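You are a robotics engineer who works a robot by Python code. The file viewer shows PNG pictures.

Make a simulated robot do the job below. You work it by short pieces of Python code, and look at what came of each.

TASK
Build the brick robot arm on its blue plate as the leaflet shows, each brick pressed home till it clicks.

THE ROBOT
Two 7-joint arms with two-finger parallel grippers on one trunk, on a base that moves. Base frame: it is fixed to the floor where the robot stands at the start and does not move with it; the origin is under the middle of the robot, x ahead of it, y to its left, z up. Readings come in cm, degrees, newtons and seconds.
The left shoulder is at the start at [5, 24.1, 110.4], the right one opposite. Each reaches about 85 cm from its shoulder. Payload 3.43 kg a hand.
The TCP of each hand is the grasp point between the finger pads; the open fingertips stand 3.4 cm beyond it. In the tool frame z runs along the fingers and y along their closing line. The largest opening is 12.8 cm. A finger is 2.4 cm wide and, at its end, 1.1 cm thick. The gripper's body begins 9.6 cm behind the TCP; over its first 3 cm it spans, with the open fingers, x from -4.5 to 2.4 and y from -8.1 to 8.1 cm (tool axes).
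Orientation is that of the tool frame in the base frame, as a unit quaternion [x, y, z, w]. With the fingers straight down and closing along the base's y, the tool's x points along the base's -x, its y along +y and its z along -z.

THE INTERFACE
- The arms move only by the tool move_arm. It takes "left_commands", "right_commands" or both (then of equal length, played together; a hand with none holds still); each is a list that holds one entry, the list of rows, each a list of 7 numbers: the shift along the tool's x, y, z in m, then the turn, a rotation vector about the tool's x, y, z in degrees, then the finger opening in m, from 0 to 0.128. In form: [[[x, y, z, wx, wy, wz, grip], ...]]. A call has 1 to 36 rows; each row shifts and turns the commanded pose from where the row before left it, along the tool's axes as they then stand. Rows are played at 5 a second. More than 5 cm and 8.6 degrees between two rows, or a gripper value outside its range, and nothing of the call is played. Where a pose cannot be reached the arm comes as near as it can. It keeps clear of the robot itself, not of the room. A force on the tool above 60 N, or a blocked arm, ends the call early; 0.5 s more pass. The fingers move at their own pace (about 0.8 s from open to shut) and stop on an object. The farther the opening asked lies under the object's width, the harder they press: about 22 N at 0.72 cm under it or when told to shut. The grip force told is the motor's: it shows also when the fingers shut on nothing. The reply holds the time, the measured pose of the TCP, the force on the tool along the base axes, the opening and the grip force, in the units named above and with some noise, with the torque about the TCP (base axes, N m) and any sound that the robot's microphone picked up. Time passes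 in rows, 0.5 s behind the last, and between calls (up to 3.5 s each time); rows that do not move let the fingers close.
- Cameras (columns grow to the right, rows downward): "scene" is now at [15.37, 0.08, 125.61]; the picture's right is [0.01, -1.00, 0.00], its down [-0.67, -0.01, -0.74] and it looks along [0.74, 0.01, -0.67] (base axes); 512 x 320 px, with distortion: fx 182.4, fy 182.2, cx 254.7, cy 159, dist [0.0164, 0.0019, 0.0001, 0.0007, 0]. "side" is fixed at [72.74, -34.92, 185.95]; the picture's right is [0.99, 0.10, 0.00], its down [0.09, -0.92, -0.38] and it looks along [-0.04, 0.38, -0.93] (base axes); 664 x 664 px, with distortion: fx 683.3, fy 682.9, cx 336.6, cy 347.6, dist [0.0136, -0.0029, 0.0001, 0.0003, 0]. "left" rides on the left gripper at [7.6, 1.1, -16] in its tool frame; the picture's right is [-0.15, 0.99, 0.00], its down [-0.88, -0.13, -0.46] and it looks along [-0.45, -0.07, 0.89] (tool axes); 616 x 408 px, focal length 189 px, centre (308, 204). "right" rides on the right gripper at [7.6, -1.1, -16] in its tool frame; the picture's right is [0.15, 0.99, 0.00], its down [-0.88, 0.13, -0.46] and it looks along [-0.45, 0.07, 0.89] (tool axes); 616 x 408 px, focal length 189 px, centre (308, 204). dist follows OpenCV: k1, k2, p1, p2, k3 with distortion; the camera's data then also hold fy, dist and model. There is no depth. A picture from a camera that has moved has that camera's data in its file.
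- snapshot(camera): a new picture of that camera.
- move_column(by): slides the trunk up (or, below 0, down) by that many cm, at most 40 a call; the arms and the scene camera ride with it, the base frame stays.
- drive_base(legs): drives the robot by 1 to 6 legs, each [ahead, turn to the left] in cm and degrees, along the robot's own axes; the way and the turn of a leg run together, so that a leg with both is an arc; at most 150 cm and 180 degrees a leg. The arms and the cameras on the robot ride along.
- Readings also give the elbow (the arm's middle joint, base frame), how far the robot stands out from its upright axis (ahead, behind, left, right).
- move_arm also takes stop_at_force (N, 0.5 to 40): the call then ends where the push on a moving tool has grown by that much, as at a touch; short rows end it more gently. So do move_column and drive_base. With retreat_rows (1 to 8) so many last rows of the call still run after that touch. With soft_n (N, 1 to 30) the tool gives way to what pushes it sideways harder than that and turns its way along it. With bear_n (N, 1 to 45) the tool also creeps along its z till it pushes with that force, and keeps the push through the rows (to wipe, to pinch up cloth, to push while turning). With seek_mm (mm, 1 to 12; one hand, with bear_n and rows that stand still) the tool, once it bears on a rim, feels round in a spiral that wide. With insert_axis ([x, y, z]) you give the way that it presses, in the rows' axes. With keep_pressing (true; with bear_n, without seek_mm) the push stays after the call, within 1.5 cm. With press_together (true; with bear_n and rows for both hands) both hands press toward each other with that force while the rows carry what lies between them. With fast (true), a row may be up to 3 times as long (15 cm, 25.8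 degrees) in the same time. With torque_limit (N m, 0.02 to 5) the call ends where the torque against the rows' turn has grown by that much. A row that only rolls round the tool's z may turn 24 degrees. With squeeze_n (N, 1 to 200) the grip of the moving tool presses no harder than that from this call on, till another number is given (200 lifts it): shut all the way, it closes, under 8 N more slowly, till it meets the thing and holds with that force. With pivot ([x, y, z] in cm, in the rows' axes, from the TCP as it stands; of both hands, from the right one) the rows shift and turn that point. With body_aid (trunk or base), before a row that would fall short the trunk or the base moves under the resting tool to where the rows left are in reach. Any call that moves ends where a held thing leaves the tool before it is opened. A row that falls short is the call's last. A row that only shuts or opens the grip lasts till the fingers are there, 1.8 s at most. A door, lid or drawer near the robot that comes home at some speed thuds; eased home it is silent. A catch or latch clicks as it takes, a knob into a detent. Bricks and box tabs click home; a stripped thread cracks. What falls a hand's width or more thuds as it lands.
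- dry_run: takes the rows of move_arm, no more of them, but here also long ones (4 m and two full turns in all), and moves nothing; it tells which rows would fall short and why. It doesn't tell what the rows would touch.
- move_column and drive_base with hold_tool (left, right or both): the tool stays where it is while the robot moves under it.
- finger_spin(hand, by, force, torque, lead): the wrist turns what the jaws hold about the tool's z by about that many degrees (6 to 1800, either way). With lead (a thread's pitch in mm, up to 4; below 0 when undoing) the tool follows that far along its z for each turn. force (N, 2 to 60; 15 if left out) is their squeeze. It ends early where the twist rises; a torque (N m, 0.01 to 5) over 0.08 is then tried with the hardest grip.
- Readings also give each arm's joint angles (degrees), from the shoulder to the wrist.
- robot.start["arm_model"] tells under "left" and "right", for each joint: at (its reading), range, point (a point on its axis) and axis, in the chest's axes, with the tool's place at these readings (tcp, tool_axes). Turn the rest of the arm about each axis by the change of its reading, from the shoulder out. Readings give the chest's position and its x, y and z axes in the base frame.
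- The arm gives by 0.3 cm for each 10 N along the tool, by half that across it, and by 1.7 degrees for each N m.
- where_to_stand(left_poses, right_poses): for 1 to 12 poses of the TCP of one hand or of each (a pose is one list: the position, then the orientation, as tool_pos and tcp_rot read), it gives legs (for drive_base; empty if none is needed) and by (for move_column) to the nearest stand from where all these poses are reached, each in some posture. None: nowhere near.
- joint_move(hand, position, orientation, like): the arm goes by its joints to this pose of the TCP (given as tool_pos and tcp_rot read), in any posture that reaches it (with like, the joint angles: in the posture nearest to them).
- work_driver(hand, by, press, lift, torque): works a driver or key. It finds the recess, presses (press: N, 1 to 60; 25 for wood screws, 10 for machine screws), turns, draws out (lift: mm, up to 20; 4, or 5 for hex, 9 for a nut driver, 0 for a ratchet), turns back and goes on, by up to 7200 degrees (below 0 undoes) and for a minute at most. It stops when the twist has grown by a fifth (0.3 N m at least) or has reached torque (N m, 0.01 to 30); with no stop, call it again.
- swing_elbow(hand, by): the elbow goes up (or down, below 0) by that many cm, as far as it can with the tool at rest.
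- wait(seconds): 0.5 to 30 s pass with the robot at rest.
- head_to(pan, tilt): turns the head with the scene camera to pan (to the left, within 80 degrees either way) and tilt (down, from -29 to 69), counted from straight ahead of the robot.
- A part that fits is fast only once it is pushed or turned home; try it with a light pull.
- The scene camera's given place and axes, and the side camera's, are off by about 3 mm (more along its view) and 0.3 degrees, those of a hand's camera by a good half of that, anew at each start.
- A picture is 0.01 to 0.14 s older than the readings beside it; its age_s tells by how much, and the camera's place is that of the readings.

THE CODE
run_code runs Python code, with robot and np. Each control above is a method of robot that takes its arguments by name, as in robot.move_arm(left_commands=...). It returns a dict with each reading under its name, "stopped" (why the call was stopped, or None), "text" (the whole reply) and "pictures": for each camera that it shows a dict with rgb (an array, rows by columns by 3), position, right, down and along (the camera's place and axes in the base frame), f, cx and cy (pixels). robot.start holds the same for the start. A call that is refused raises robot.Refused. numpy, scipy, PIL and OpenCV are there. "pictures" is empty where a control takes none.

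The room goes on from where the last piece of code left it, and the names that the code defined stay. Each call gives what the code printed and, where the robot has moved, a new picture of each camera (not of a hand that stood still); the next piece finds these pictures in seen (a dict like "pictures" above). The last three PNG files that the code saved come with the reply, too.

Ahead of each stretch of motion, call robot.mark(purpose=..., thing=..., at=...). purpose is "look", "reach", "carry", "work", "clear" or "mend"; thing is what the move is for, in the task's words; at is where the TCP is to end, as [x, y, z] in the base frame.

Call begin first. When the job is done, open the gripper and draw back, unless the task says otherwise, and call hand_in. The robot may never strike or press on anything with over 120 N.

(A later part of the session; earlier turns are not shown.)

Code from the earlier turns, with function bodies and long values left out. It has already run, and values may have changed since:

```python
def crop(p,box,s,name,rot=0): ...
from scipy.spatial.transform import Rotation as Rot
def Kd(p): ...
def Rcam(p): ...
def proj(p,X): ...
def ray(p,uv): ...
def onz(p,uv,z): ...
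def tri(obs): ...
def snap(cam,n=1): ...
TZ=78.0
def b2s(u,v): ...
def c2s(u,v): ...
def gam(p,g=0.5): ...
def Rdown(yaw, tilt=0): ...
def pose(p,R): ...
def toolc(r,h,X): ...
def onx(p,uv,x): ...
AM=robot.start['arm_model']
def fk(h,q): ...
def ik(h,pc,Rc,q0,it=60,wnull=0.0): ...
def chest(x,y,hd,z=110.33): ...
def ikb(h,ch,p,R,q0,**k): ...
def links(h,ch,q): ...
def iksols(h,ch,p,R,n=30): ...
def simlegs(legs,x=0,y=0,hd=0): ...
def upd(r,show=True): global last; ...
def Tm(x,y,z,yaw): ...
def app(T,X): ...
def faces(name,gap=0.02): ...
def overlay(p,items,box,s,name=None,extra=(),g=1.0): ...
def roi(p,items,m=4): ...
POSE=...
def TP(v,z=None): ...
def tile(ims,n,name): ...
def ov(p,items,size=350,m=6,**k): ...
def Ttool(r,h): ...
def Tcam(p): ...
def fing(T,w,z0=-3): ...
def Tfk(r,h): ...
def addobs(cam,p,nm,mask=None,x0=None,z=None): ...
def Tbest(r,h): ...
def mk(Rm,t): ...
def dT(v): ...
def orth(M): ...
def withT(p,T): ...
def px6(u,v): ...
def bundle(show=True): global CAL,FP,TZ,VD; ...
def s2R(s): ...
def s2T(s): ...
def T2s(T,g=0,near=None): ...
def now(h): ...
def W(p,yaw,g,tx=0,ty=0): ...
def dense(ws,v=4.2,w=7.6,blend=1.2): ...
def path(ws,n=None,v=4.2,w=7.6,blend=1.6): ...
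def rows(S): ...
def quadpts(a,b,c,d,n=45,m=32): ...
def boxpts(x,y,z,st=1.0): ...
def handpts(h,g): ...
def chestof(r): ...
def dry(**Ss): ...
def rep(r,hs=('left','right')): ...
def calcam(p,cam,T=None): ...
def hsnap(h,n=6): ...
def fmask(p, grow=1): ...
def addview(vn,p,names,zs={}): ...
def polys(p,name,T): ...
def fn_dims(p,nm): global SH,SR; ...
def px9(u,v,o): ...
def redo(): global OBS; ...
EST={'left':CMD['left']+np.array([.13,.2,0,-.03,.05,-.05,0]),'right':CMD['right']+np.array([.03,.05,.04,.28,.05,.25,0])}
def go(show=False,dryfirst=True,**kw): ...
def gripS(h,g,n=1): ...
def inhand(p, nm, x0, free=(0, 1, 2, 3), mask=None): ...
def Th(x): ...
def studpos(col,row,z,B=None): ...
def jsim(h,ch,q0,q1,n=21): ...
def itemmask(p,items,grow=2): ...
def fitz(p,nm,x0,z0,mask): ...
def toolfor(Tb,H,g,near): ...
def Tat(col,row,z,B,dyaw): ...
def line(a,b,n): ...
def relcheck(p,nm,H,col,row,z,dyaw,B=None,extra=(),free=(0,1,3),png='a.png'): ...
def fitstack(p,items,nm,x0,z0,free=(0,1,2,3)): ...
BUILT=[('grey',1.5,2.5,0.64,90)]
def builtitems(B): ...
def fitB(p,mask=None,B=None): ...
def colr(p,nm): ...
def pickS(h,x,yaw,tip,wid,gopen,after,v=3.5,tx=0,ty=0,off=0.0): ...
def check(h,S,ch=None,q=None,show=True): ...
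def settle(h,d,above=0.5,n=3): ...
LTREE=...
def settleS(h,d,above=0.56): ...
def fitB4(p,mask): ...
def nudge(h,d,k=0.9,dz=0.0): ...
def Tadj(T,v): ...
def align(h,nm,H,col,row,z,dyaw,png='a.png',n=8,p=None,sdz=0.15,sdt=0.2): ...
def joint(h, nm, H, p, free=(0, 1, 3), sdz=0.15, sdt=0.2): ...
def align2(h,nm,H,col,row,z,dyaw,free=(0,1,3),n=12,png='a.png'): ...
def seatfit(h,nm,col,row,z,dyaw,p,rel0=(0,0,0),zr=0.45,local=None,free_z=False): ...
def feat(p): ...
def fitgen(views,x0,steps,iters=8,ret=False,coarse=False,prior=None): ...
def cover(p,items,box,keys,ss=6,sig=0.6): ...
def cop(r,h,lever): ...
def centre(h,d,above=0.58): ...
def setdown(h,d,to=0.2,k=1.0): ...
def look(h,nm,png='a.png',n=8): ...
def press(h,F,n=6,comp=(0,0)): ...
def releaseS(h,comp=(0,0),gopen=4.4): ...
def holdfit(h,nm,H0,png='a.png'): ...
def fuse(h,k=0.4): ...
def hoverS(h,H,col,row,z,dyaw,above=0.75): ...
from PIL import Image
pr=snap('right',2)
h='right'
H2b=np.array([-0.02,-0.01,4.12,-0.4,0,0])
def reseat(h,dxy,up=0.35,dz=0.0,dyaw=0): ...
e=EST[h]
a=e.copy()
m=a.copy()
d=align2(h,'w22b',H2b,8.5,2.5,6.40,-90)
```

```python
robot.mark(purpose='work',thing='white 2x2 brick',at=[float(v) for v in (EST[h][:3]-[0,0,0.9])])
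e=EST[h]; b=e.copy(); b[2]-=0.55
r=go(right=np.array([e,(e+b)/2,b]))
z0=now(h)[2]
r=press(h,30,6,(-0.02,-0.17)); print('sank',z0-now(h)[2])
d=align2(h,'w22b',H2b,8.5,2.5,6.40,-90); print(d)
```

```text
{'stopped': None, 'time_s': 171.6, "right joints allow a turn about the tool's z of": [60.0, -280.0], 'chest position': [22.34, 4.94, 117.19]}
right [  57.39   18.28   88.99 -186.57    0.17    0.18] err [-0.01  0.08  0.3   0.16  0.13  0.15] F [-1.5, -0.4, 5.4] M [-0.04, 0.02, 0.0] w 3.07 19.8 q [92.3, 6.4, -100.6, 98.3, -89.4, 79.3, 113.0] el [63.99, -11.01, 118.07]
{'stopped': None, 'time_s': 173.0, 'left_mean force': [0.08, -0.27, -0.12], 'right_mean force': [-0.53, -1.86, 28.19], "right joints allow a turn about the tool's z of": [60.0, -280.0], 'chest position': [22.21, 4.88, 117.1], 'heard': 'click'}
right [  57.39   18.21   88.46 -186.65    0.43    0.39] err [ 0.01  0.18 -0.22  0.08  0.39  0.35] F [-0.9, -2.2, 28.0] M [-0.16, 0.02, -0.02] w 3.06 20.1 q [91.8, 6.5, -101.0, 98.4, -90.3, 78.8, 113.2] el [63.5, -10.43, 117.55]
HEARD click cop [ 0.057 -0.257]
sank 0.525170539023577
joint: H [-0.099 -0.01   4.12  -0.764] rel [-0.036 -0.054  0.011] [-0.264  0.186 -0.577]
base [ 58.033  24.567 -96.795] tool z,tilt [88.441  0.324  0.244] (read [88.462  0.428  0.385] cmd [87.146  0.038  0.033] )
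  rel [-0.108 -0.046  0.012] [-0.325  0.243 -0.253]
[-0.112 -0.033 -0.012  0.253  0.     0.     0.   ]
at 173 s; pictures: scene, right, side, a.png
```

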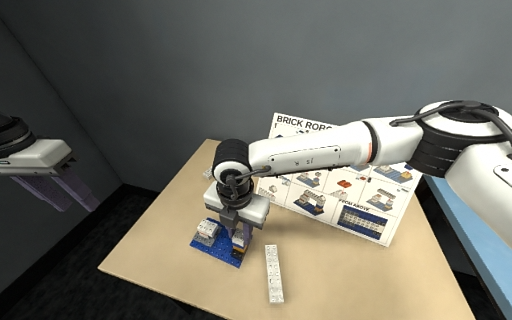

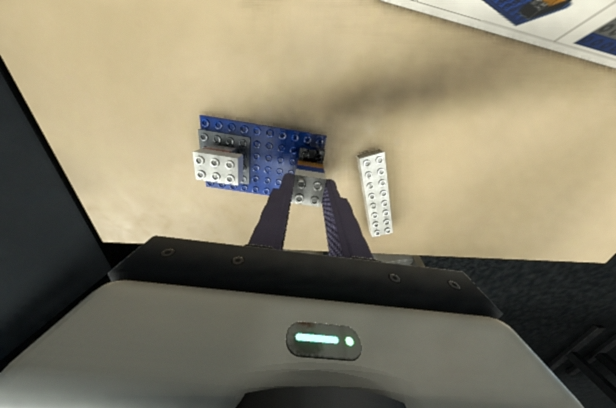

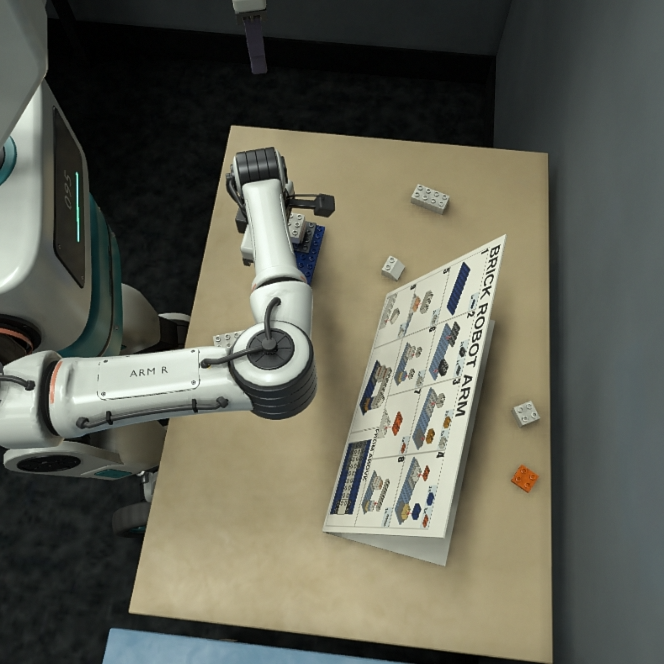

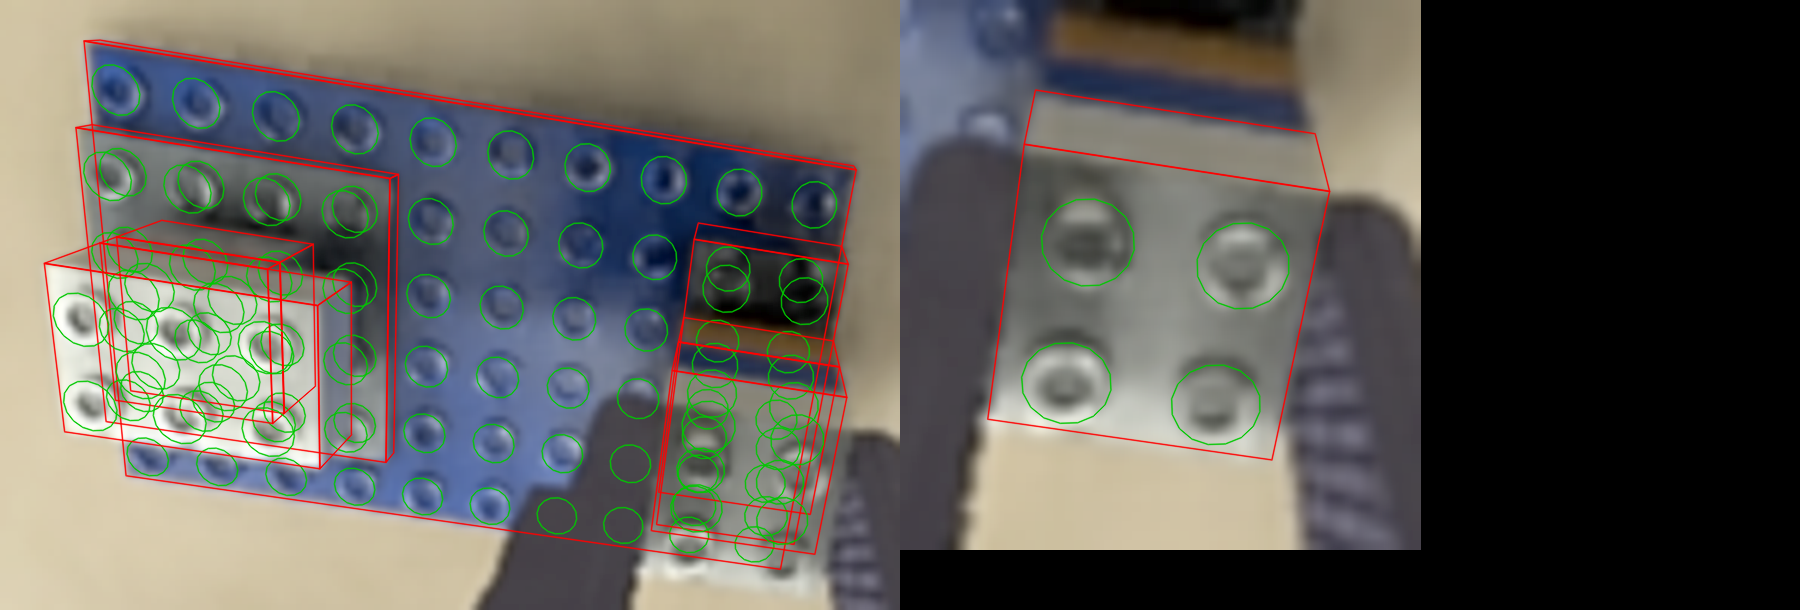

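```python
BUILT.append(('w22b',8.5,2.5,6.40,-90))
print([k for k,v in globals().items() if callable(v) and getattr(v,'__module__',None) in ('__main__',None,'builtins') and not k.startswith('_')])
ps=calcam(snap('side',6),'side')
im=np.clip(255*(ps['f32']/255)**0.6,0,255).astype(np.uint8)
Image.fromarray(im).resize((1328,1328),Image.BICUBIC).save('s.png')
p0=robot.start['pictures']['side']; im0=np.clip(255*(p0['rgb']/255)**0.6,0,255).astype(np.uint8)
Image.fromarray(im0).resize((1100,1100),Image.BICUBIC).save('s0.png')
pl=snap('left',4); Image.fromarray(np.clip(255*(pl['f32']/255)**0.6,0,255).astype(np.uint8)).resize((1232,816),Image.BICUBIC).save('l.png')
print(robot.start['stands out'])
```

```text
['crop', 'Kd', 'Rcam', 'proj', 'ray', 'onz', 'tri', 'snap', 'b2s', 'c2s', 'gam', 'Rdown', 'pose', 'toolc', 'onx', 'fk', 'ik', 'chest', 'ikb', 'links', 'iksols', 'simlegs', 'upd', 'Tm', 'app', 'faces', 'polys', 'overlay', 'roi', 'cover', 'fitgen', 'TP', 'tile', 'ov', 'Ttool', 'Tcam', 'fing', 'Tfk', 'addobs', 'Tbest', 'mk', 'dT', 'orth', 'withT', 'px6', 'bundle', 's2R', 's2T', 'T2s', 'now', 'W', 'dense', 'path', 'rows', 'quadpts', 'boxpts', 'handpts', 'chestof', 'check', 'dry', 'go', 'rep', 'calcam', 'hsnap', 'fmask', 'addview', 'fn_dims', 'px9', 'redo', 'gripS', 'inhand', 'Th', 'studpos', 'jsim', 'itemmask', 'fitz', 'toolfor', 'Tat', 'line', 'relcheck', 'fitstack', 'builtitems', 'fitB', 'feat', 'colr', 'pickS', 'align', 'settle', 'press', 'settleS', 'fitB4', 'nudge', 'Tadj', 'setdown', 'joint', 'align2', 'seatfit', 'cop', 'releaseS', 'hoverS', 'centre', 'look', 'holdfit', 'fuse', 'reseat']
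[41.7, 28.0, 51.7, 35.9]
at 173 s; pictures: s.png, s0.png, l.png
```

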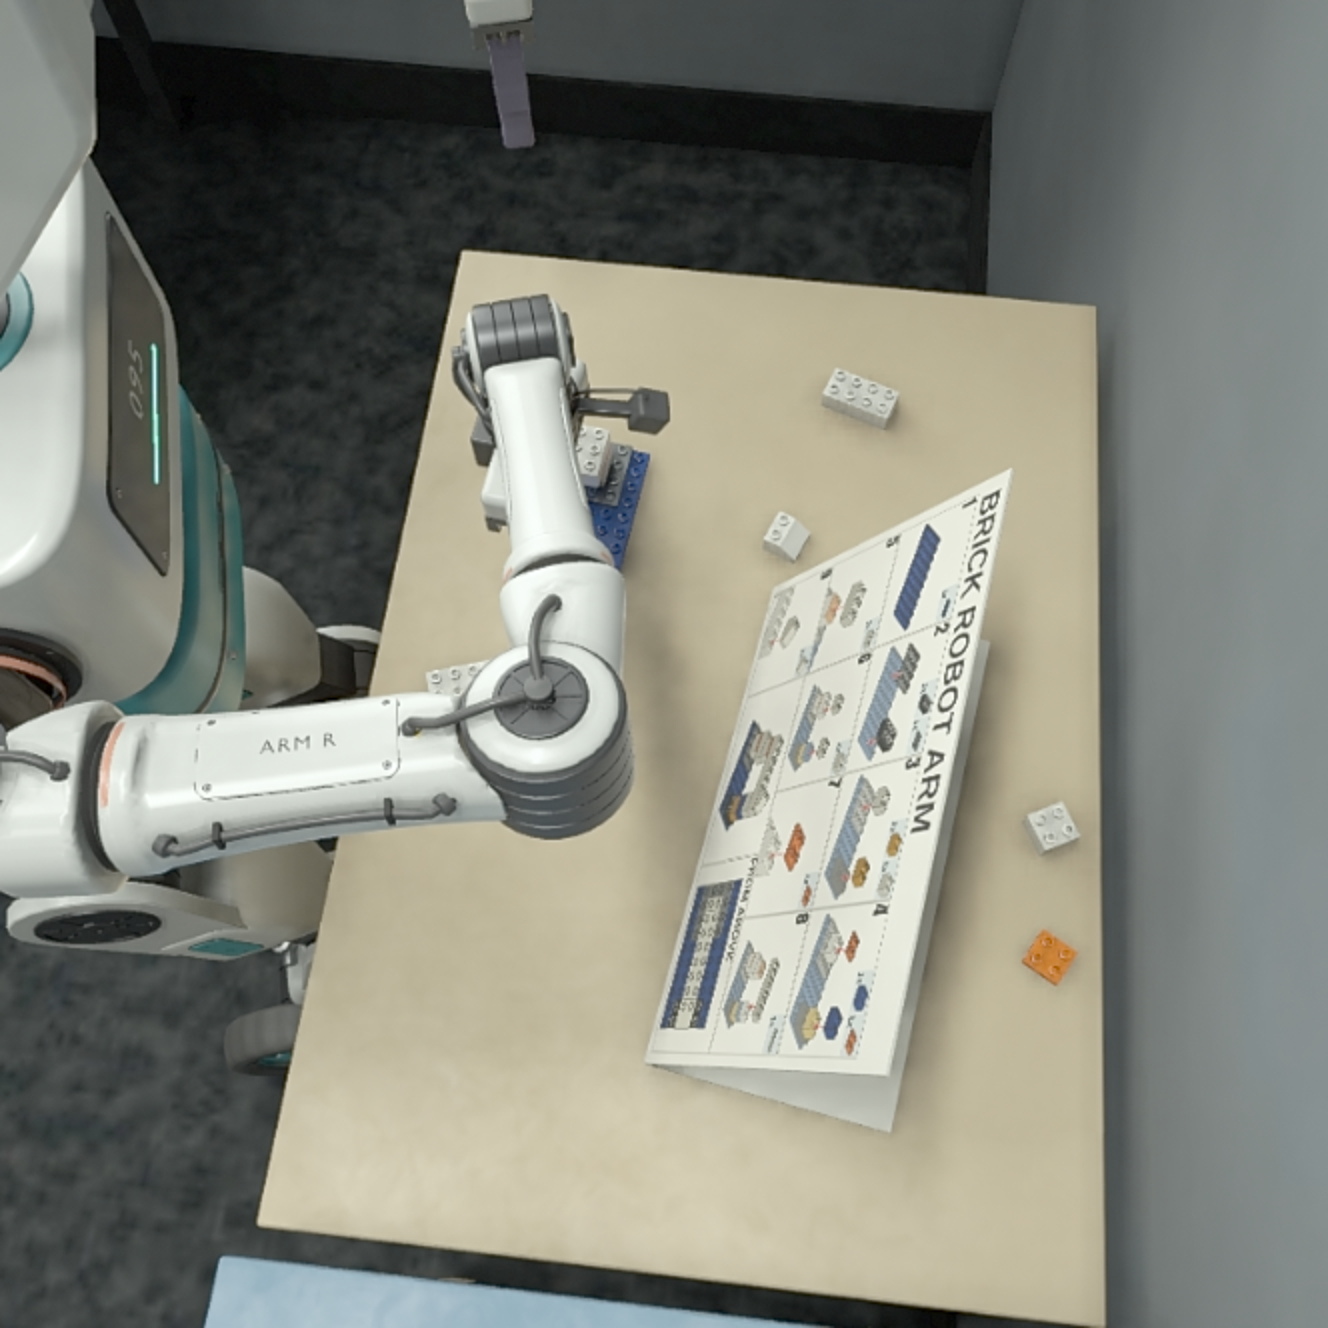

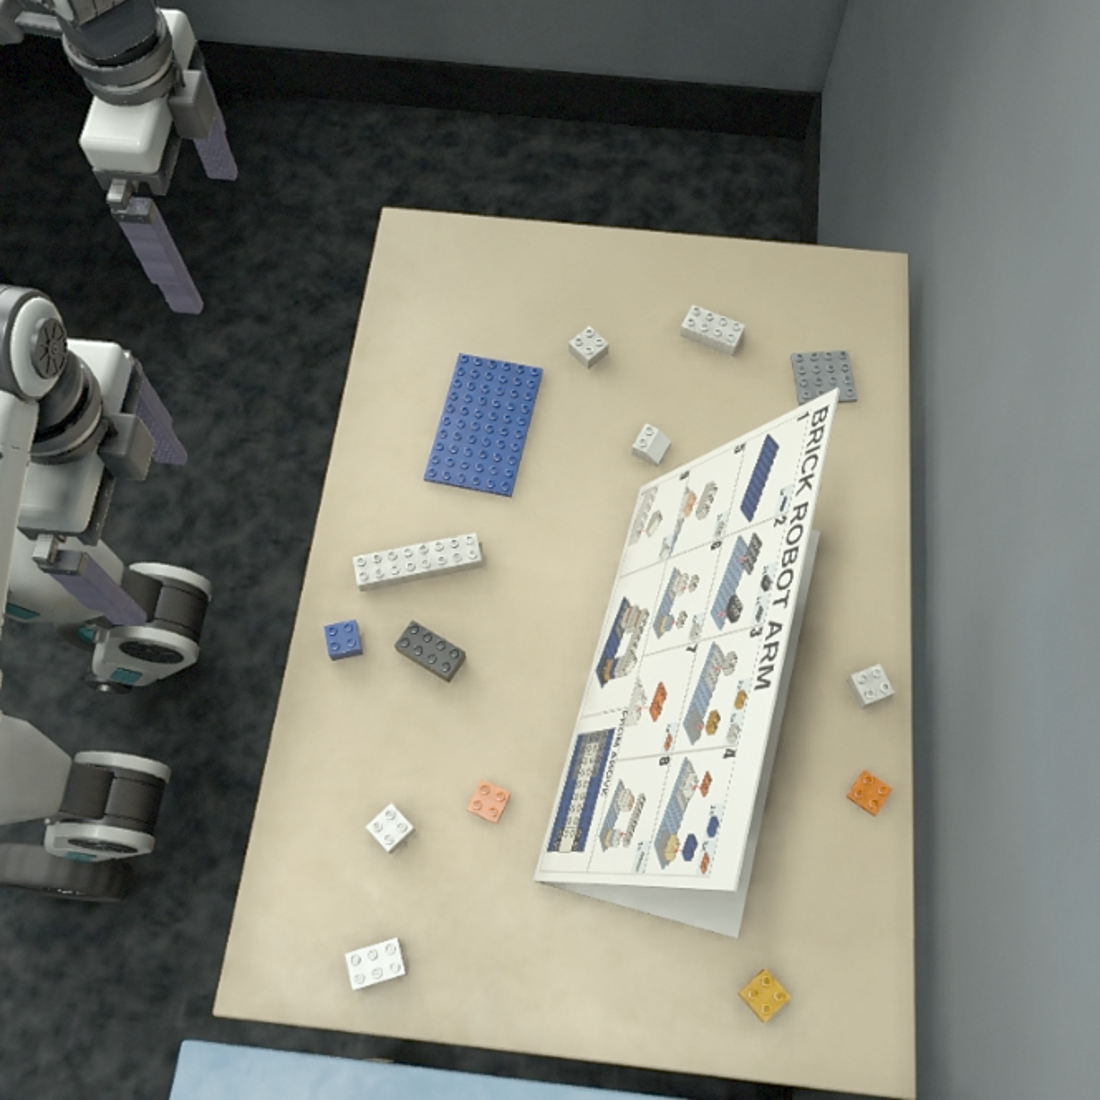

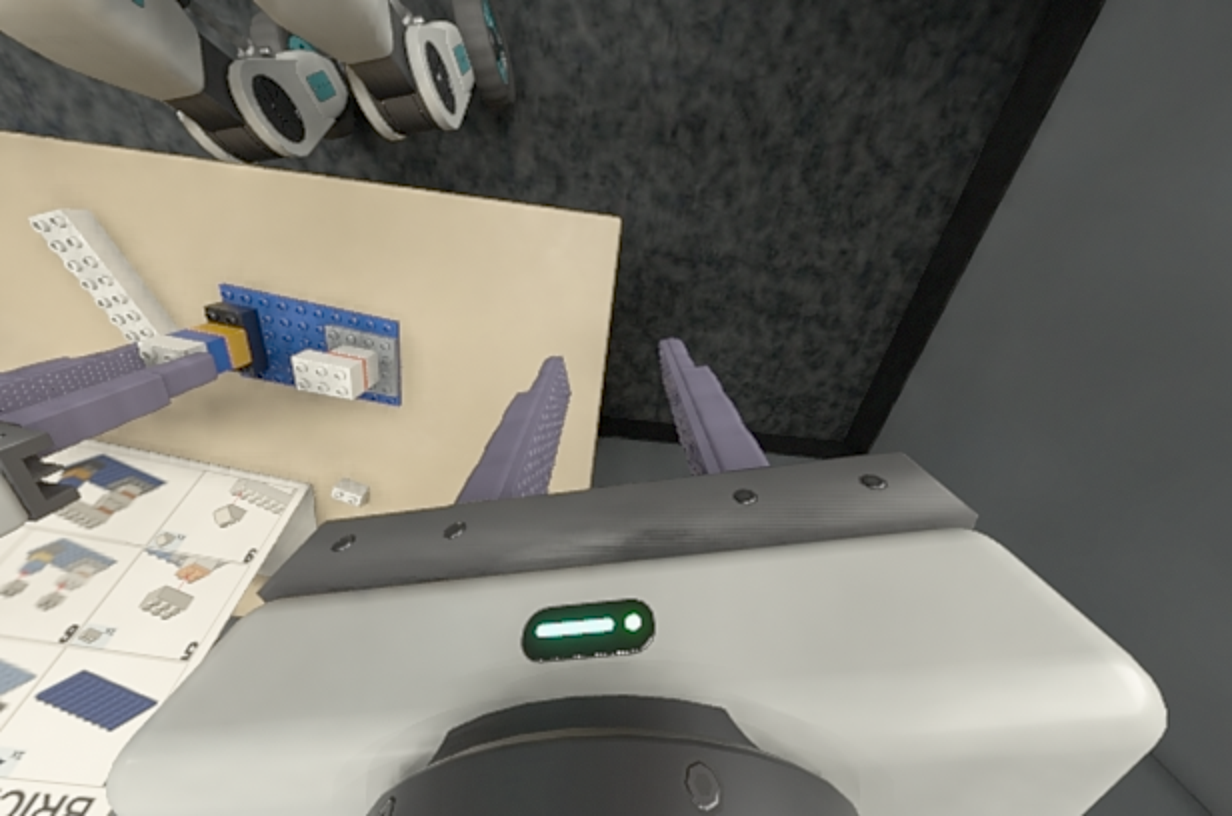

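```python
print(onz(ps,(175/2,125/2),0), onz(ps,(600/2,135/2),0), onz(ps,(970/2,165/2),0))
try:
    print(tri([(ps,(90/2,925/2)),(pr,(262/2,497/2))]))
except Exception as ex: print(ex)
Image.fromarray(np.clip(255*(pr['f32'][100:330,0:230]/255)**0.6,0,255).astype(np.uint8)).resize((920,920),Image.BICUBIC).save('r.png')
Image.fromarray(im[0:120,0:160]).resize((960,720),Image.BICUBIC).save('s.png')
```

```text
[-32.9   138.876   0.   ] [ 41.719 144.278   0.   ] [106.456 143.954   0.   ]
(array([ 21.647, -14.856,  72.487]), [array([0.004, 0.031]), array([-0.036, -0.01 ])])
at 173 s; pictures: r.png, s.png
```

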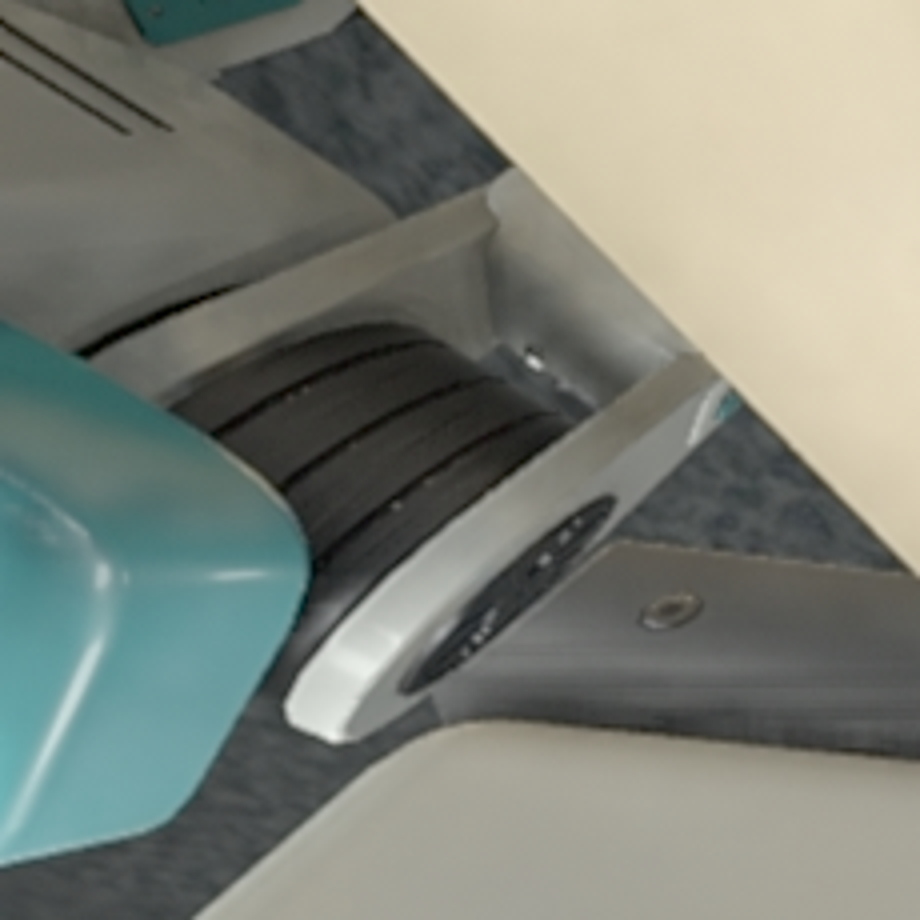

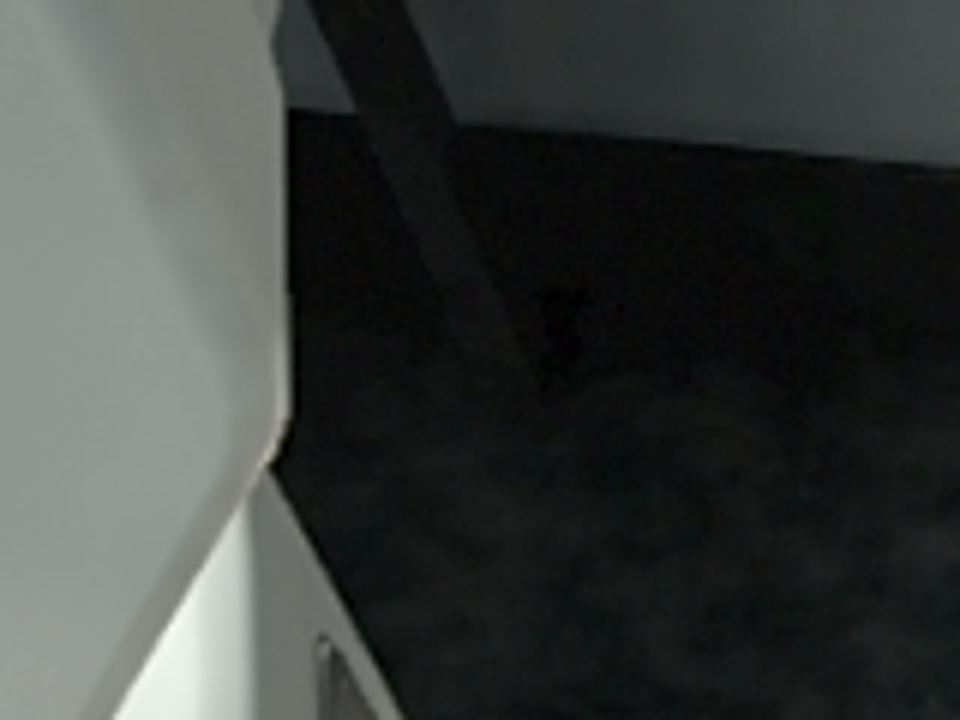

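```python
print(AM['right']['range'])
print(onz(ps,(245/2,640/2),82),onz(ps,(245/2,640/2),90))
q0=np.array(last['right_joint angles']); print(links(h,chestof(last),q0).round(1))
xc=POSE['w22c']
for hd in (40,45,50,55,60):
  for cz in (117.3,122):
    ch=chest(22.45,4.95,hd,cz)
    ws=[W([57.4,18.2,96],-187,4.6),W([66,12,108],-235,4.6),W([82,4,112],-290,4.6),W([99.9,-.45,110],-333,4.6),W([xc[0],xc[1],TZ+4.15],-333,4.6)]
    S=path(ws,v=4.2)
    q=check(h,S,ch=ch,q=q0,show='hd %d z %.0f'%(hd,cz))
```

```text
[[-66.0, 170.0], [-23.0, 147.0], [-147.0, 147.0], [2.0, 144.0], [-164.0, 164.0], [-115.0, 115.0], [-172.0, 172.0]]
[32.495  8.199 82.   ] [35.591  4.866 90.   ]
[[ 31.5 -10.9 117.1]
 [ 33.2 -17.2 117.1]
 [ 42.4 -15.8 117.4]
 [ 63.6 -10.8 117.7]
 [ 62.8  -1.2 115.9]
 [ 57.2  18.  112.1]
 [ 57.2  18.1 106.6]]
hd 40 z 117 rows 28 clr [1.8 1.8 0.8 1.1] err 0.85 mg 1 q [  90.   38. -146.   27.  -37.   68.  171.] el [ 73.  -8. 116.]
hd 40 z 122 rows 28 clr [1.8 1.8 0.8 0.1] err 1.17 mg 1 q [  75.   32. -141.    7.  -32.   71.  165.] el [ 71.  -5. 114.]
hd 45 z 117 rows 28 clr [1.8 1.8 0.8 1.8] err 1.54 mg 1 q [  93.   47. -146.   34.  -40.   66.  171.] el [ 74.  -9. 117.]
hd 45 z 122 rows 28 clr [1.8 1.8 0.8 2.4] err 1.95 mg 1 q [  86.   45. -146.   32.  -37.   61.  171.] el [ 74.  -8. 119.]
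hd 50 z 117 rows 28 clr [1.8 1.8 0.8 2.4] err 2.22 mg 1 q [  96.   57. -146.   40.  -43.   65.  171.] el [ 75.  -9. 118.]
hd 50 z 122 rows 28 clr [1.8 1.8 0.8 3. ] err 2.65 mg 1 q [  89.   54. -146.   38.  -39.   59.  171.] el [ 75.  -8. 120.]
hd 55 z 117 rows 28 clr [1.8 1.8 0.8 2.7] err 2.85 mg 1 q [ 100.   66. -146.   44.  -47.   65.  171.] el [ 76.  -9. 118.]
hd 55 z 122 rows 28 clr [1.8 1.8 0.8 3.5] err 3.22 mg 1 q [  91.   63. -146.   43.  -42.   58.  171.] el [ 76.  -8. 121.]
hd 60 z 117 rows 28 clr [1.8 1.8 0.8 2.8] err 6.00 mg 1 q [ 104.   75. -146.   47.  -52.   66.  171.] el [ 76. -10. 118.]
hd 60 z 122 rows 28 clr [1.8 1.8 0.8 4.5] err 1.19 mg 1 q [-65. 110.   4.  57. -39.  47. 171.] el [ 76.  -8. 125.]
at 173 s; pictures: none, as the robot has not moved
```

```python
def faclr(h,ch,q):
    L=links(h,ch,q); t=np.linspace(0,1,30); fa=L[3]+t[:,None]*(L[5]-L[3]); return (LTREE.query(fa)[0]-(5-1.4*t)).min()
g=W([xc[0],xc[1],TZ+4.15],27,4.6)
for (bx,by,hd,cz) in ((22.45,4.95,35,117.3),(22.45,4.95,45,117.3),(22.45,4.95,45,122),(22.45,4.95,57,117.3),(22.45,4.95,57,122),(22.45,14,45,122),(22.45,-3,57,122)):
    ch=chest(bx,by,hd,cz); print('--',bx,by,hd,cz)
    sols=iksols(h,ch,g[:3],s2R(g),n=80); sols=[s for s in sols if s[1][5]>0 and s[2][2]>113]
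    sols.sort(key=lambda s:s[2][1])
    lastel=None
    for mg,q,el in sols:
        key=np.r_[el,q[2]/20]
        if lastel is None or np.linalg.norm(key-lastel)>2.0: print('  mg %.0f'%mg,q.round(),el.round(),'fa %.1f'%faclr(h,ch,q)); lastel=key
```

```text
-- 22.45 4.95 35 117.3
-- 22.45 4.95 45 117.3
  mg 1 [ 96.  26. 146.  40.  36.  61. 149.] [ 73.   0. 119.] fa 1.9
  mg 25 [ 89.  20. 122.  40.  66.  69. 142.] [ 72.   3. 116.] fa 0.7
  mg 31 [ 84.  18. 111.  40.  79.  74. 141.] [ 71.   4. 114.] fa -0.0
-- 22.45 4.95 45 122
  mg 1 [  86.   45. -146.   32.  -37.   61.  171.] [ 74.  -8. 119.] fa 2.4
  mg 16 [ 83.  24. 131.  32.  59.  65. 147.] [ 72.   1. 117.] fa 1.4
  mg 28 [ 78.  21. 114.  32.  79.  70. 144.] [ 72.   2. 115.] fa 0.6
-- 22.45 4.95 57 117.3
  mg 1 [-62. 118.  -0.  55. -31.  53. 171.] [ 76.  -7. 122.] fa 3.7
  mg 3 [-63. 125. -12.  55. -13.  50. 163.] [ 76.  -4. 123.] fa 3.9
  mg 1 [108.  42. 146.  55.  27.  52. 144.] [ 75.   3. 123.] fa 3.4
  mg 11 [102.  36. 136.  55.  46.  57. 137.] [ 75.   5. 121.] fa 2.8
  mg 21 [ 96.  32. 126.  55.  62.  62. 132.] [ 74.   8. 119.] fa 1.9
-- 22.45 4.95 57 122
  mg 1 [ 96.  41. 146.  50.  39.  53. 140.] [ 75.   4. 123.] fa 3.4
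  mg 32 [ 79.  29. 115.  50.  85.  69. 130.] [ 73.   9. 116.] fa 1.0
-- 22.45 14 45 122
  mg 4 [  87.   57. -143.   36.  -42.   60.  165.] [ 74.  -5. 120.] fa 2.4
  mg 1 [ 88.  35. 146.  37.  42.  59. 139.] [ 74.   5. 120.] fa 2.2
  mg 21 [ 82.  30. 126.  36.  68.  66. 134.] [ 73.   7. 117.] fa 1.4
  mg 35 [ 76.  27. 110.  37.  87.  72. 133.] [ 72.   8. 115.] fa 0.4
-- 22.45 -3 57 122
  mg 1 [ 92.  33. 146.  44.  41.  56. 150.] [ 74.  -0. 121.] fa 3.0
  mg 30 [ 72.  22. 100.  44. 100.  76. 142.] [ 71.   3. 113.] fa -0.3
at 173 s; pictures: none, as the robot has not moved
```

```python
from scipy.optimize import least_squares
def ikq3(h,ch,s,q3,q0):
    c,Rc=ch; pc=Rc.T@(s[:3]-c); Rt=Rc.T@s2R(s).as_matrix()
    def f(x):
        q=np.r_[x[:2],q3,x[2:]]; p,R,_,_=fk(h,q); return np.r_[p-pc,20*Rot.from_matrix(Rt@R.T).as_rotvec()]
    o=least_squares(f,np.r_[q0[:2],q0[3:]]); return np.r_[o.x[:2],q3,o.x[2:]],np.linalg.norm(o.fun)
gB=W([99.95,-10.78,TZ+3.6],-31.1,4.6)
for by in (-16,-10,10,14,18,22):
  for hd in (50,60,70):
    ch=chest(22.45,by,hd,121.5); out=''
    for gg,qs in ((g,[90,60,-140,45,-45,60,165]),(gB,[90,60,-140,45,-45,60,-130])):
      for q3 in (-145,-130):
        q,e=ikq3(h,ch,gg,q3,np.array(qs,float)); q7=(q[6]+180)%360-180
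        out+=' | q2 %3.0f q4 %3.0f q7 %4.0f fa %4.1f%s'%(q[1],q[3],q7,faclr(h,ch,q),'!' if e>.1 else '')
    print(by,hd,out)
```

```text
-16 50  | q2  25 q4   7 q7 -179 fa -0.0! | q2  26 q4   7 q7 -178 fa -0.0! | q2  39 q4  23 q7 -125 fa  2.0 | q2  41 q4  23 q7 -123 fa  1.8
-16 60  | q2  40 q4  16 q7 -180 fa  1.2 | q2  41 q4  16 q7 -178 fa  1.1 | q2  60 q4  44 q7 -119 fa  4.2 | q2  63 q4  44 q7 -116 fa  3.7
-16 70  | q2  62 q4  41 q7 -173 fa  3.6 | q2  65 q4  41 q7 -170 fa  3.3 | q2  79 q4  53 q7 -116 fa  4.6 | q2  81 q4  53 q7 -114 fa  4.3
-10 50  | q2  30 q4   7 q7  176 fa  0.1! | q2  31 q4   7 q7  177 fa  0.1! | q2  49 q4  37 q7 -126 fa  3.2 | q2  52 q4  37 q7 -122 fa  2.8
-10 60  | q2  53 q4  38 q7 -176 fa  3.2 | q2  56 q4  38 q7 -173 fa  2.9 | q2  69 q4  50 q7 -121 fa  4.3 | q2  72 q4  50 q7 -119 fa  3.9
-10 70  | q2  73 q4  50 q7 -172 fa  4.0 | q2  75 q4  50 q7 -170 fa  3.7 | q2  89 q4  56 q7 -119 fa  4.1 | q2  89 q4  56 q7 -119 fa  4.0
10 50  | q2  62 q4  44 q7  171 fa  3.0 | q2  65 q4  44 q7  174 fa  2.6 | q2  70 q4  39 q7 -145 fa  2.8 | q2  72 q4  39 q7 -142 fa  2.5
10 60  | q2  82 q4  53 q7  174 fa  3.2 | q2  83 q4  53 q7  175 fa  3.0 | q2  88 q4  44 q7 -145 fa  3.0 | q2  88 q4  44 q7 -144 fa  2.9
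10 70  | q2 105 q4  52 q7  174 fa  1.2! | q2 100 q4  56 q7  173 fa  2.8 | q2 102 q4  41 q7 -150 fa  2.7! | q2  97 q4  43 q7 -157 fa  3.5
14 50  | q2  66 q4  44 q7  167 fa  2.9 | q2  69 q4  44 q7  169 fa  2.5 | q2  71 q4  33 q7 -152 fa  2.3 | q2  73 q4  33 q7 -150 fa  2.1
14 60  | q2  86 q4  51 q7  169 fa  2.9 | q2  87 q4  51 q7  170 fa  2.8 | q2 115 q4  37 q7 -150 fa -1.8 | q2 121 q4  37 q7 -156 fa -3.0
14 70  | q2 104 q4  46 q7  165 fa  1.7! | q2 102 q4  52 q7  166 fa  2.7 | q2 108 q4  34 q7 -154 fa  1.2 | q2  91 q4  34 q7 -172 fa  3.0
18 50  | q2  70 q4  42 q7  162 fa  2.6 | q2  72 q4  42 q7  164 fa  2.3 | q2  70 q4  22 q7 -162 fa  1.4 | q2  72 q4  22 q7 -160 fa  1.3
18 60  | q2  88 q4  48 q7  163 fa  2.6 | q2  89 q4  48 q7  163 fa  2.6 | q2 112 q4  26 q7 -159 fa -1.3 | q2 116 q4  26 q7 -162 fa -1.9
18 70  | q2 102 q4  42 q7  156 fa  2.1! | q2 101 q4  48 q7  156 fa  2.9 | q2 109 q4  13 q7 -167 fa -0.1 | q2  79 q4  13 q7 -179 fa  0.4
22 50  | q2  72 q4  38 q7  155 fa  2.3 | q2  74 q4  38 q7  157 fa  2.1 | q2  68 q4   7 q7 -169 fa -0.2! | q2  68 q4   7 q7 -168 fa -0.2!
22 60  | q2 116 q4  43 q7  157 fa -1.8 | q2 123 q4  43 q7  149 fa -3.0 | q2 108 q4   7 q7 -171 fa -0.2! | q2 109 q4   7 q7 -172 fa -0.2!
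22 70  | q2 101 q4  39 q7  148 fa  2.4! | q2  96 q4  41 q7  141 fa  3.0 | q2  75 q4   7 q7  178 fa -0.2! | q2  75 q4   7 q7  179 fa -0.2!
at 173 s; pictures: none, as the robot has not moved
```

```python
p0=robot.start['pictures']['scene']; a0=np.clip(255*(p0['rgb']/255)**0.45,0,255).astype(np.uint8)
Image.fromarray(a0).resize((1536,960),Image.BICUBIC).save('s0.png')
pc=snap('scene',8); Image.fromarray(np.clip(255*(pc['f32']/255)**0.45,0,255).astype(np.uint8)).resize((1536,960),Image.BICUBIC).save('s.png')
for by,hd,bx in ((16.5,54,23.3),(17.5,54,23.3),(17.5,57,23.3),(16.5,50,23.8)):
  for cz in (117.3,121.5):
    ch=chest(bx,by,hd,cz); out=''
    for gg,qs in ((g,[90,60,-140,45,-45,60,165]),(gB,[90,60,-140,45,-45,60,-130])):
      for q3 in (-145,-125):
        q,e=ikq3(h,ch,gg,q3,np.array(qs,float)); q7=(q[6]+180)%360-180
        out+=' | q2 %3.0f q4 %3.0f q7 %4.0f fa %4.1f%s'%(q[1],q[3],q7,faclr(h,ch,q),'!' if e>.1 else '')
    print(by,hd,cz,out)
```

```text
16.5 54 117.3  | q2  84 q4  56 q7  173 fa  1.8 | q2  86 q4  56 q7  173 fa  1.5 | q2  89 q4  43 q7 -147 fa  1.3 | q2  89 q4  43 q7 -146 fa  1.2
16.5 54 121.5  | q2  79 q4  51 q7  168 fa  3.0 | q2  81 q4  51 q7  170 fa  2.7 | q2  81 q4  37 q7 -155 fa  2.7 | q2  83 q4  37 q7 -153 fa  2.4
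17.5 54 117.3  | q2  85 q4  55 q7  171 fa  1.7 | q2  86 q4  55 q7  172 fa  1.4 | q2 115 q4  42 q7 -152 fa -3.8 | q2  89 q4  42 q7 -149 fa  1.2
17.5 54 121.5  | q2  79 q4  50 q7  166 fa  3.0 | q2  82 q4  50 q7  168 fa  2.6 | q2  81 q4  34 q7 -158 fa  2.5 | q2  82 q4  34 q7 -155 fa  2.3
17.5 57 117.3  | q2  93 q4  56 q7  172 fa  1.1 | q2  92 q4  56 q7  172 fa  1.3 | q2  96 q4  42 q7 -148 fa  0.6 | q2  94 q4  42 q7 -150 fa  1.2
17.5 57 121.5  | q2  85 q4  51 q7  167 fa  2.9 | q2  86 q4  51 q7  168 fa  2.7 | q2 115 q4  35 q7 -154 fa -2.0 | q2  86 q4  35 q7 -157 fa  2.4
16.5 50 117.3  | q2  77 q4  55 q7  173 fa  2.2 | q2  79 q4  55 q7  175 fa  1.6 | q2  83 q4  45 q7 -145 fa  1.6 | q2  84 q4  45 q7 -144 fa  1.3
16.5 50 121.5  | q2  72 q4  50 q7  168 fa  3.1 | q2  75 q4  50 q7  171 fa  2.6 | q2  76 q4  38 q7 -152 fa  2.7 | q2  79 q4  38 q7 -150 fa  2.3
at 173 s; pictures: s0.png, s.png
```

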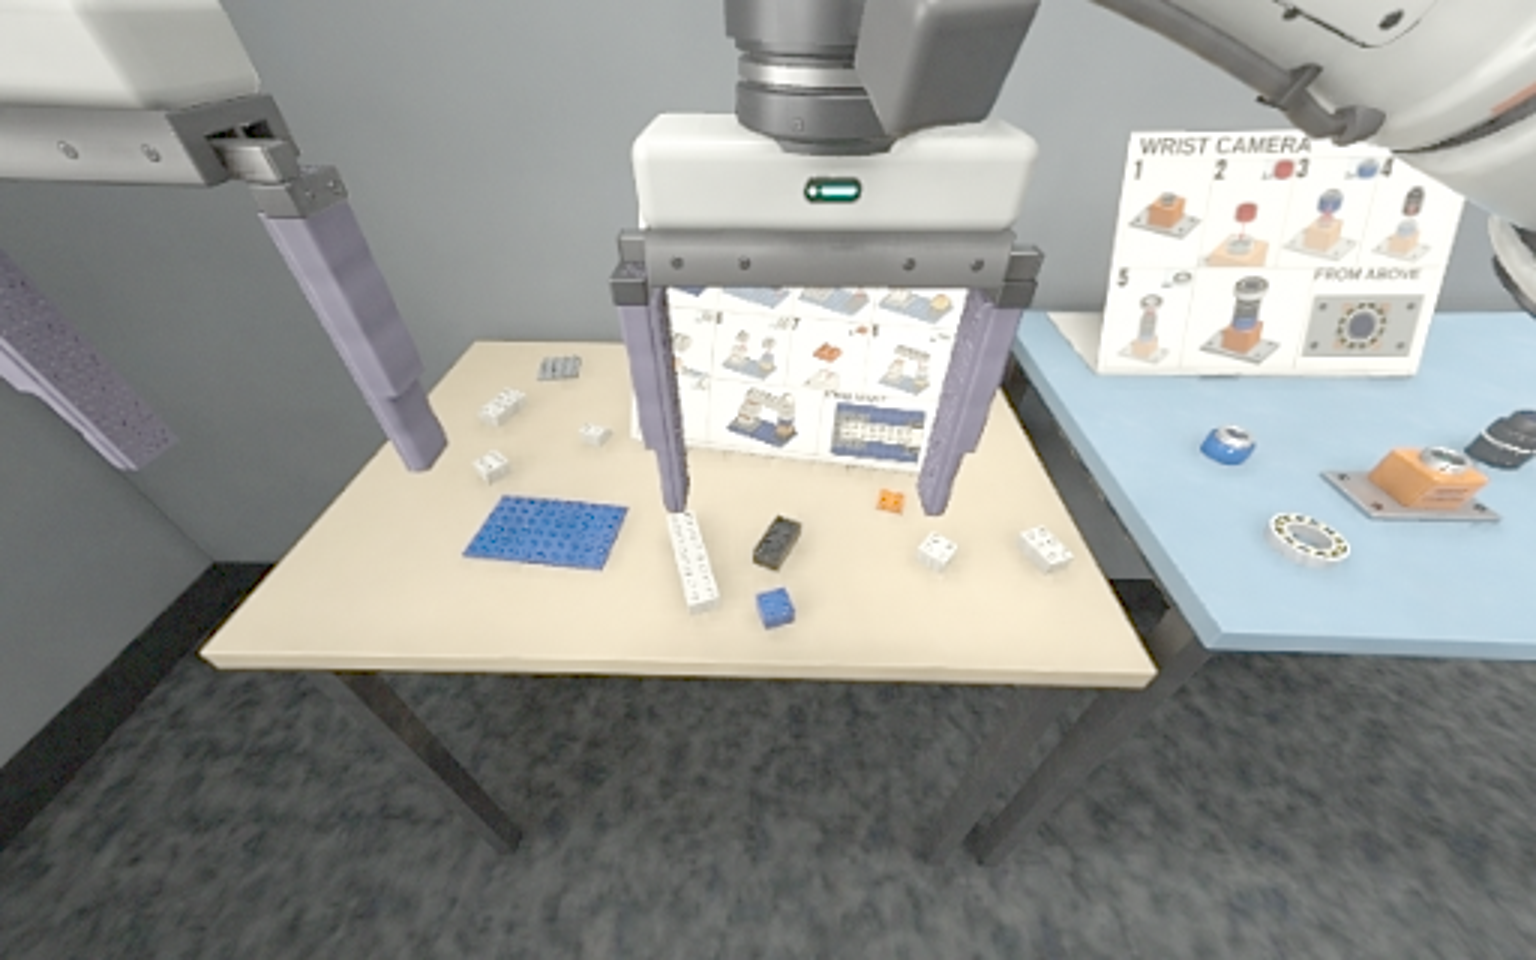

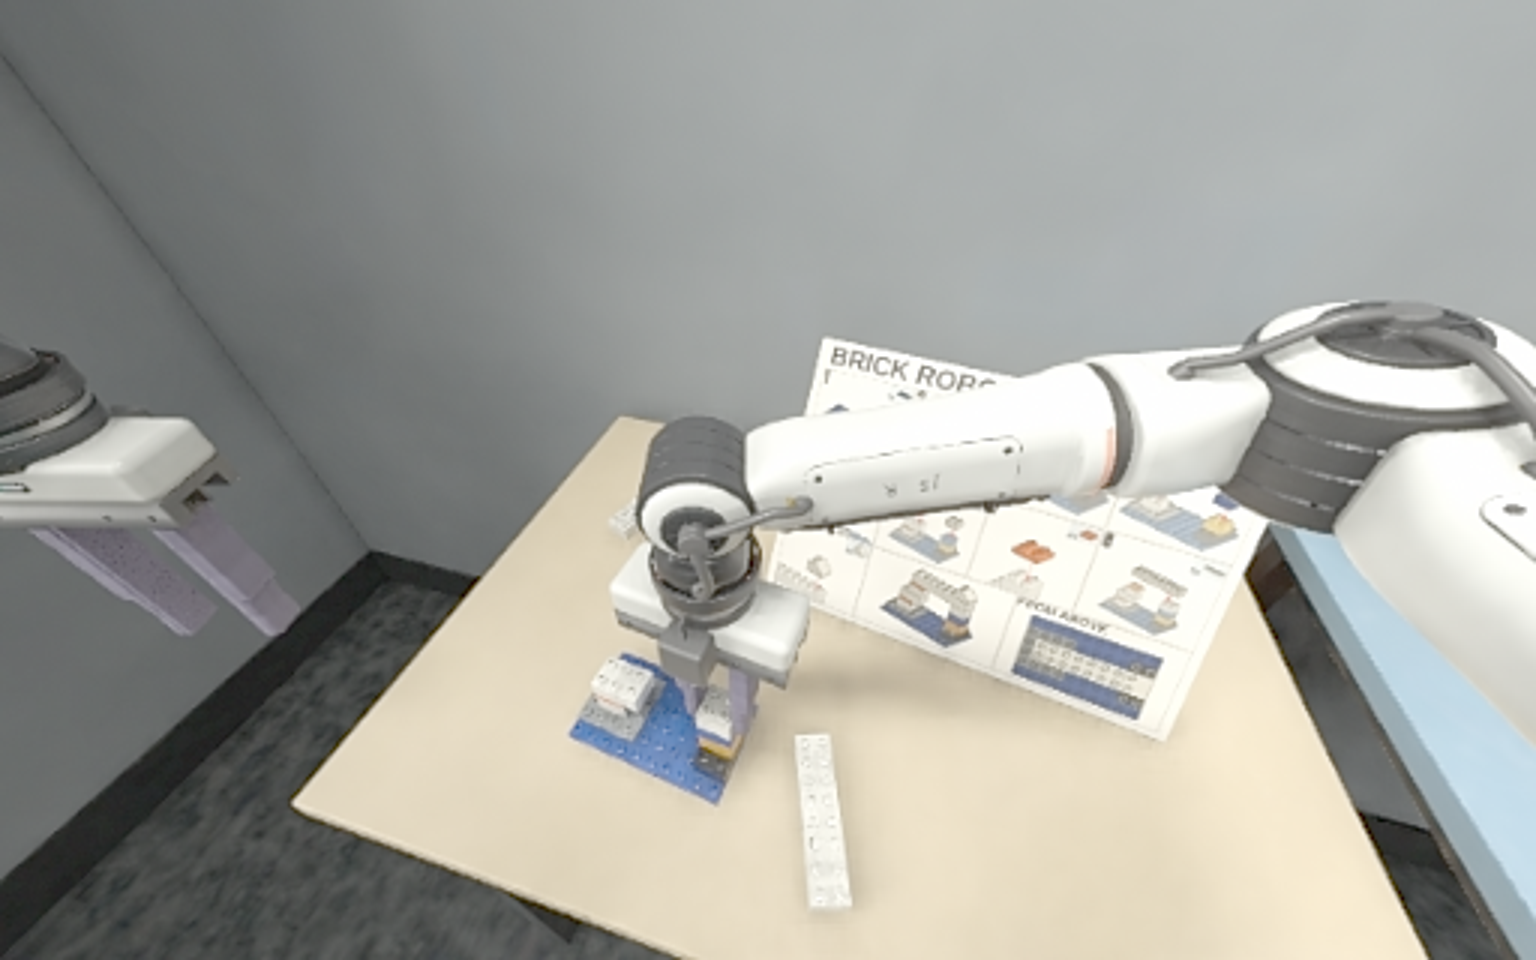

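```python
print('leg',onz(p0,(515/3,850/3),0),'knee',onz(robot.start['pictures']['side'],(170*664/1100,790*664/1100),42),onz(robot.start['pictures']['side'],(212*664/1100,600*664/1100),42))
Rl=releaseS(h,(-0.02,-0.17),4.6)
up=Rl[-1].copy(); up[2]=99
S=np.vstack([Rl[:-1],path([Rl[-1],up],v=3.0)])
robot.mark(purpose='clear',thing='white 2x2 brick',at=[float(v) for v in up[:3]])
r=go(right=S); fuse(h)
p=hsnap(h,8); feat(p); B=fitB(p,fmask(p)); print(B); ov(p,builtitems(B),800,name='a.png',g=0.8)
for legs in ([[-8,0],[0,54.3],[18.1,-17]],[[-12.3,0],[0,37.3],[21.3,0]]): print(simlegs(legs,*last['robot x, y, heading']))
```

```text
leg [46.547 48.78   0.   ] knee [ 20.713 -10.852  42.   ] [20.425 15.147 42.   ]
{'stopped': None, 'time_s': 175.5, "right joints allow a turn about the tool's z of": [60.0, -280.0], 'chest position': [22.48, 4.96, 117.1]}
right [  57.44   18.14   99.   -186.8     0.17    0.07] err [ 0.04 -0.03  0.   -0.07  0.13  0.03] F [0.0, 0.1, 0.5] M [0.02, 0.02, -0.01] w 4.56 0.0 q [101.1, 7.6, -91.4, 98.4, -79.2, 88.3, 112.0] el [63.53, -11.39, 122.63]
[ 58.092  24.588 -96.9  ]
(np.float64(23.56206707539372), np.float64(18.415652886316536), 52.0)
(np.float64(23.63619606529324), np.float64(18.41340633343007), 52.0)
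at 176 s; pictures: scene, right, side, a.png
```

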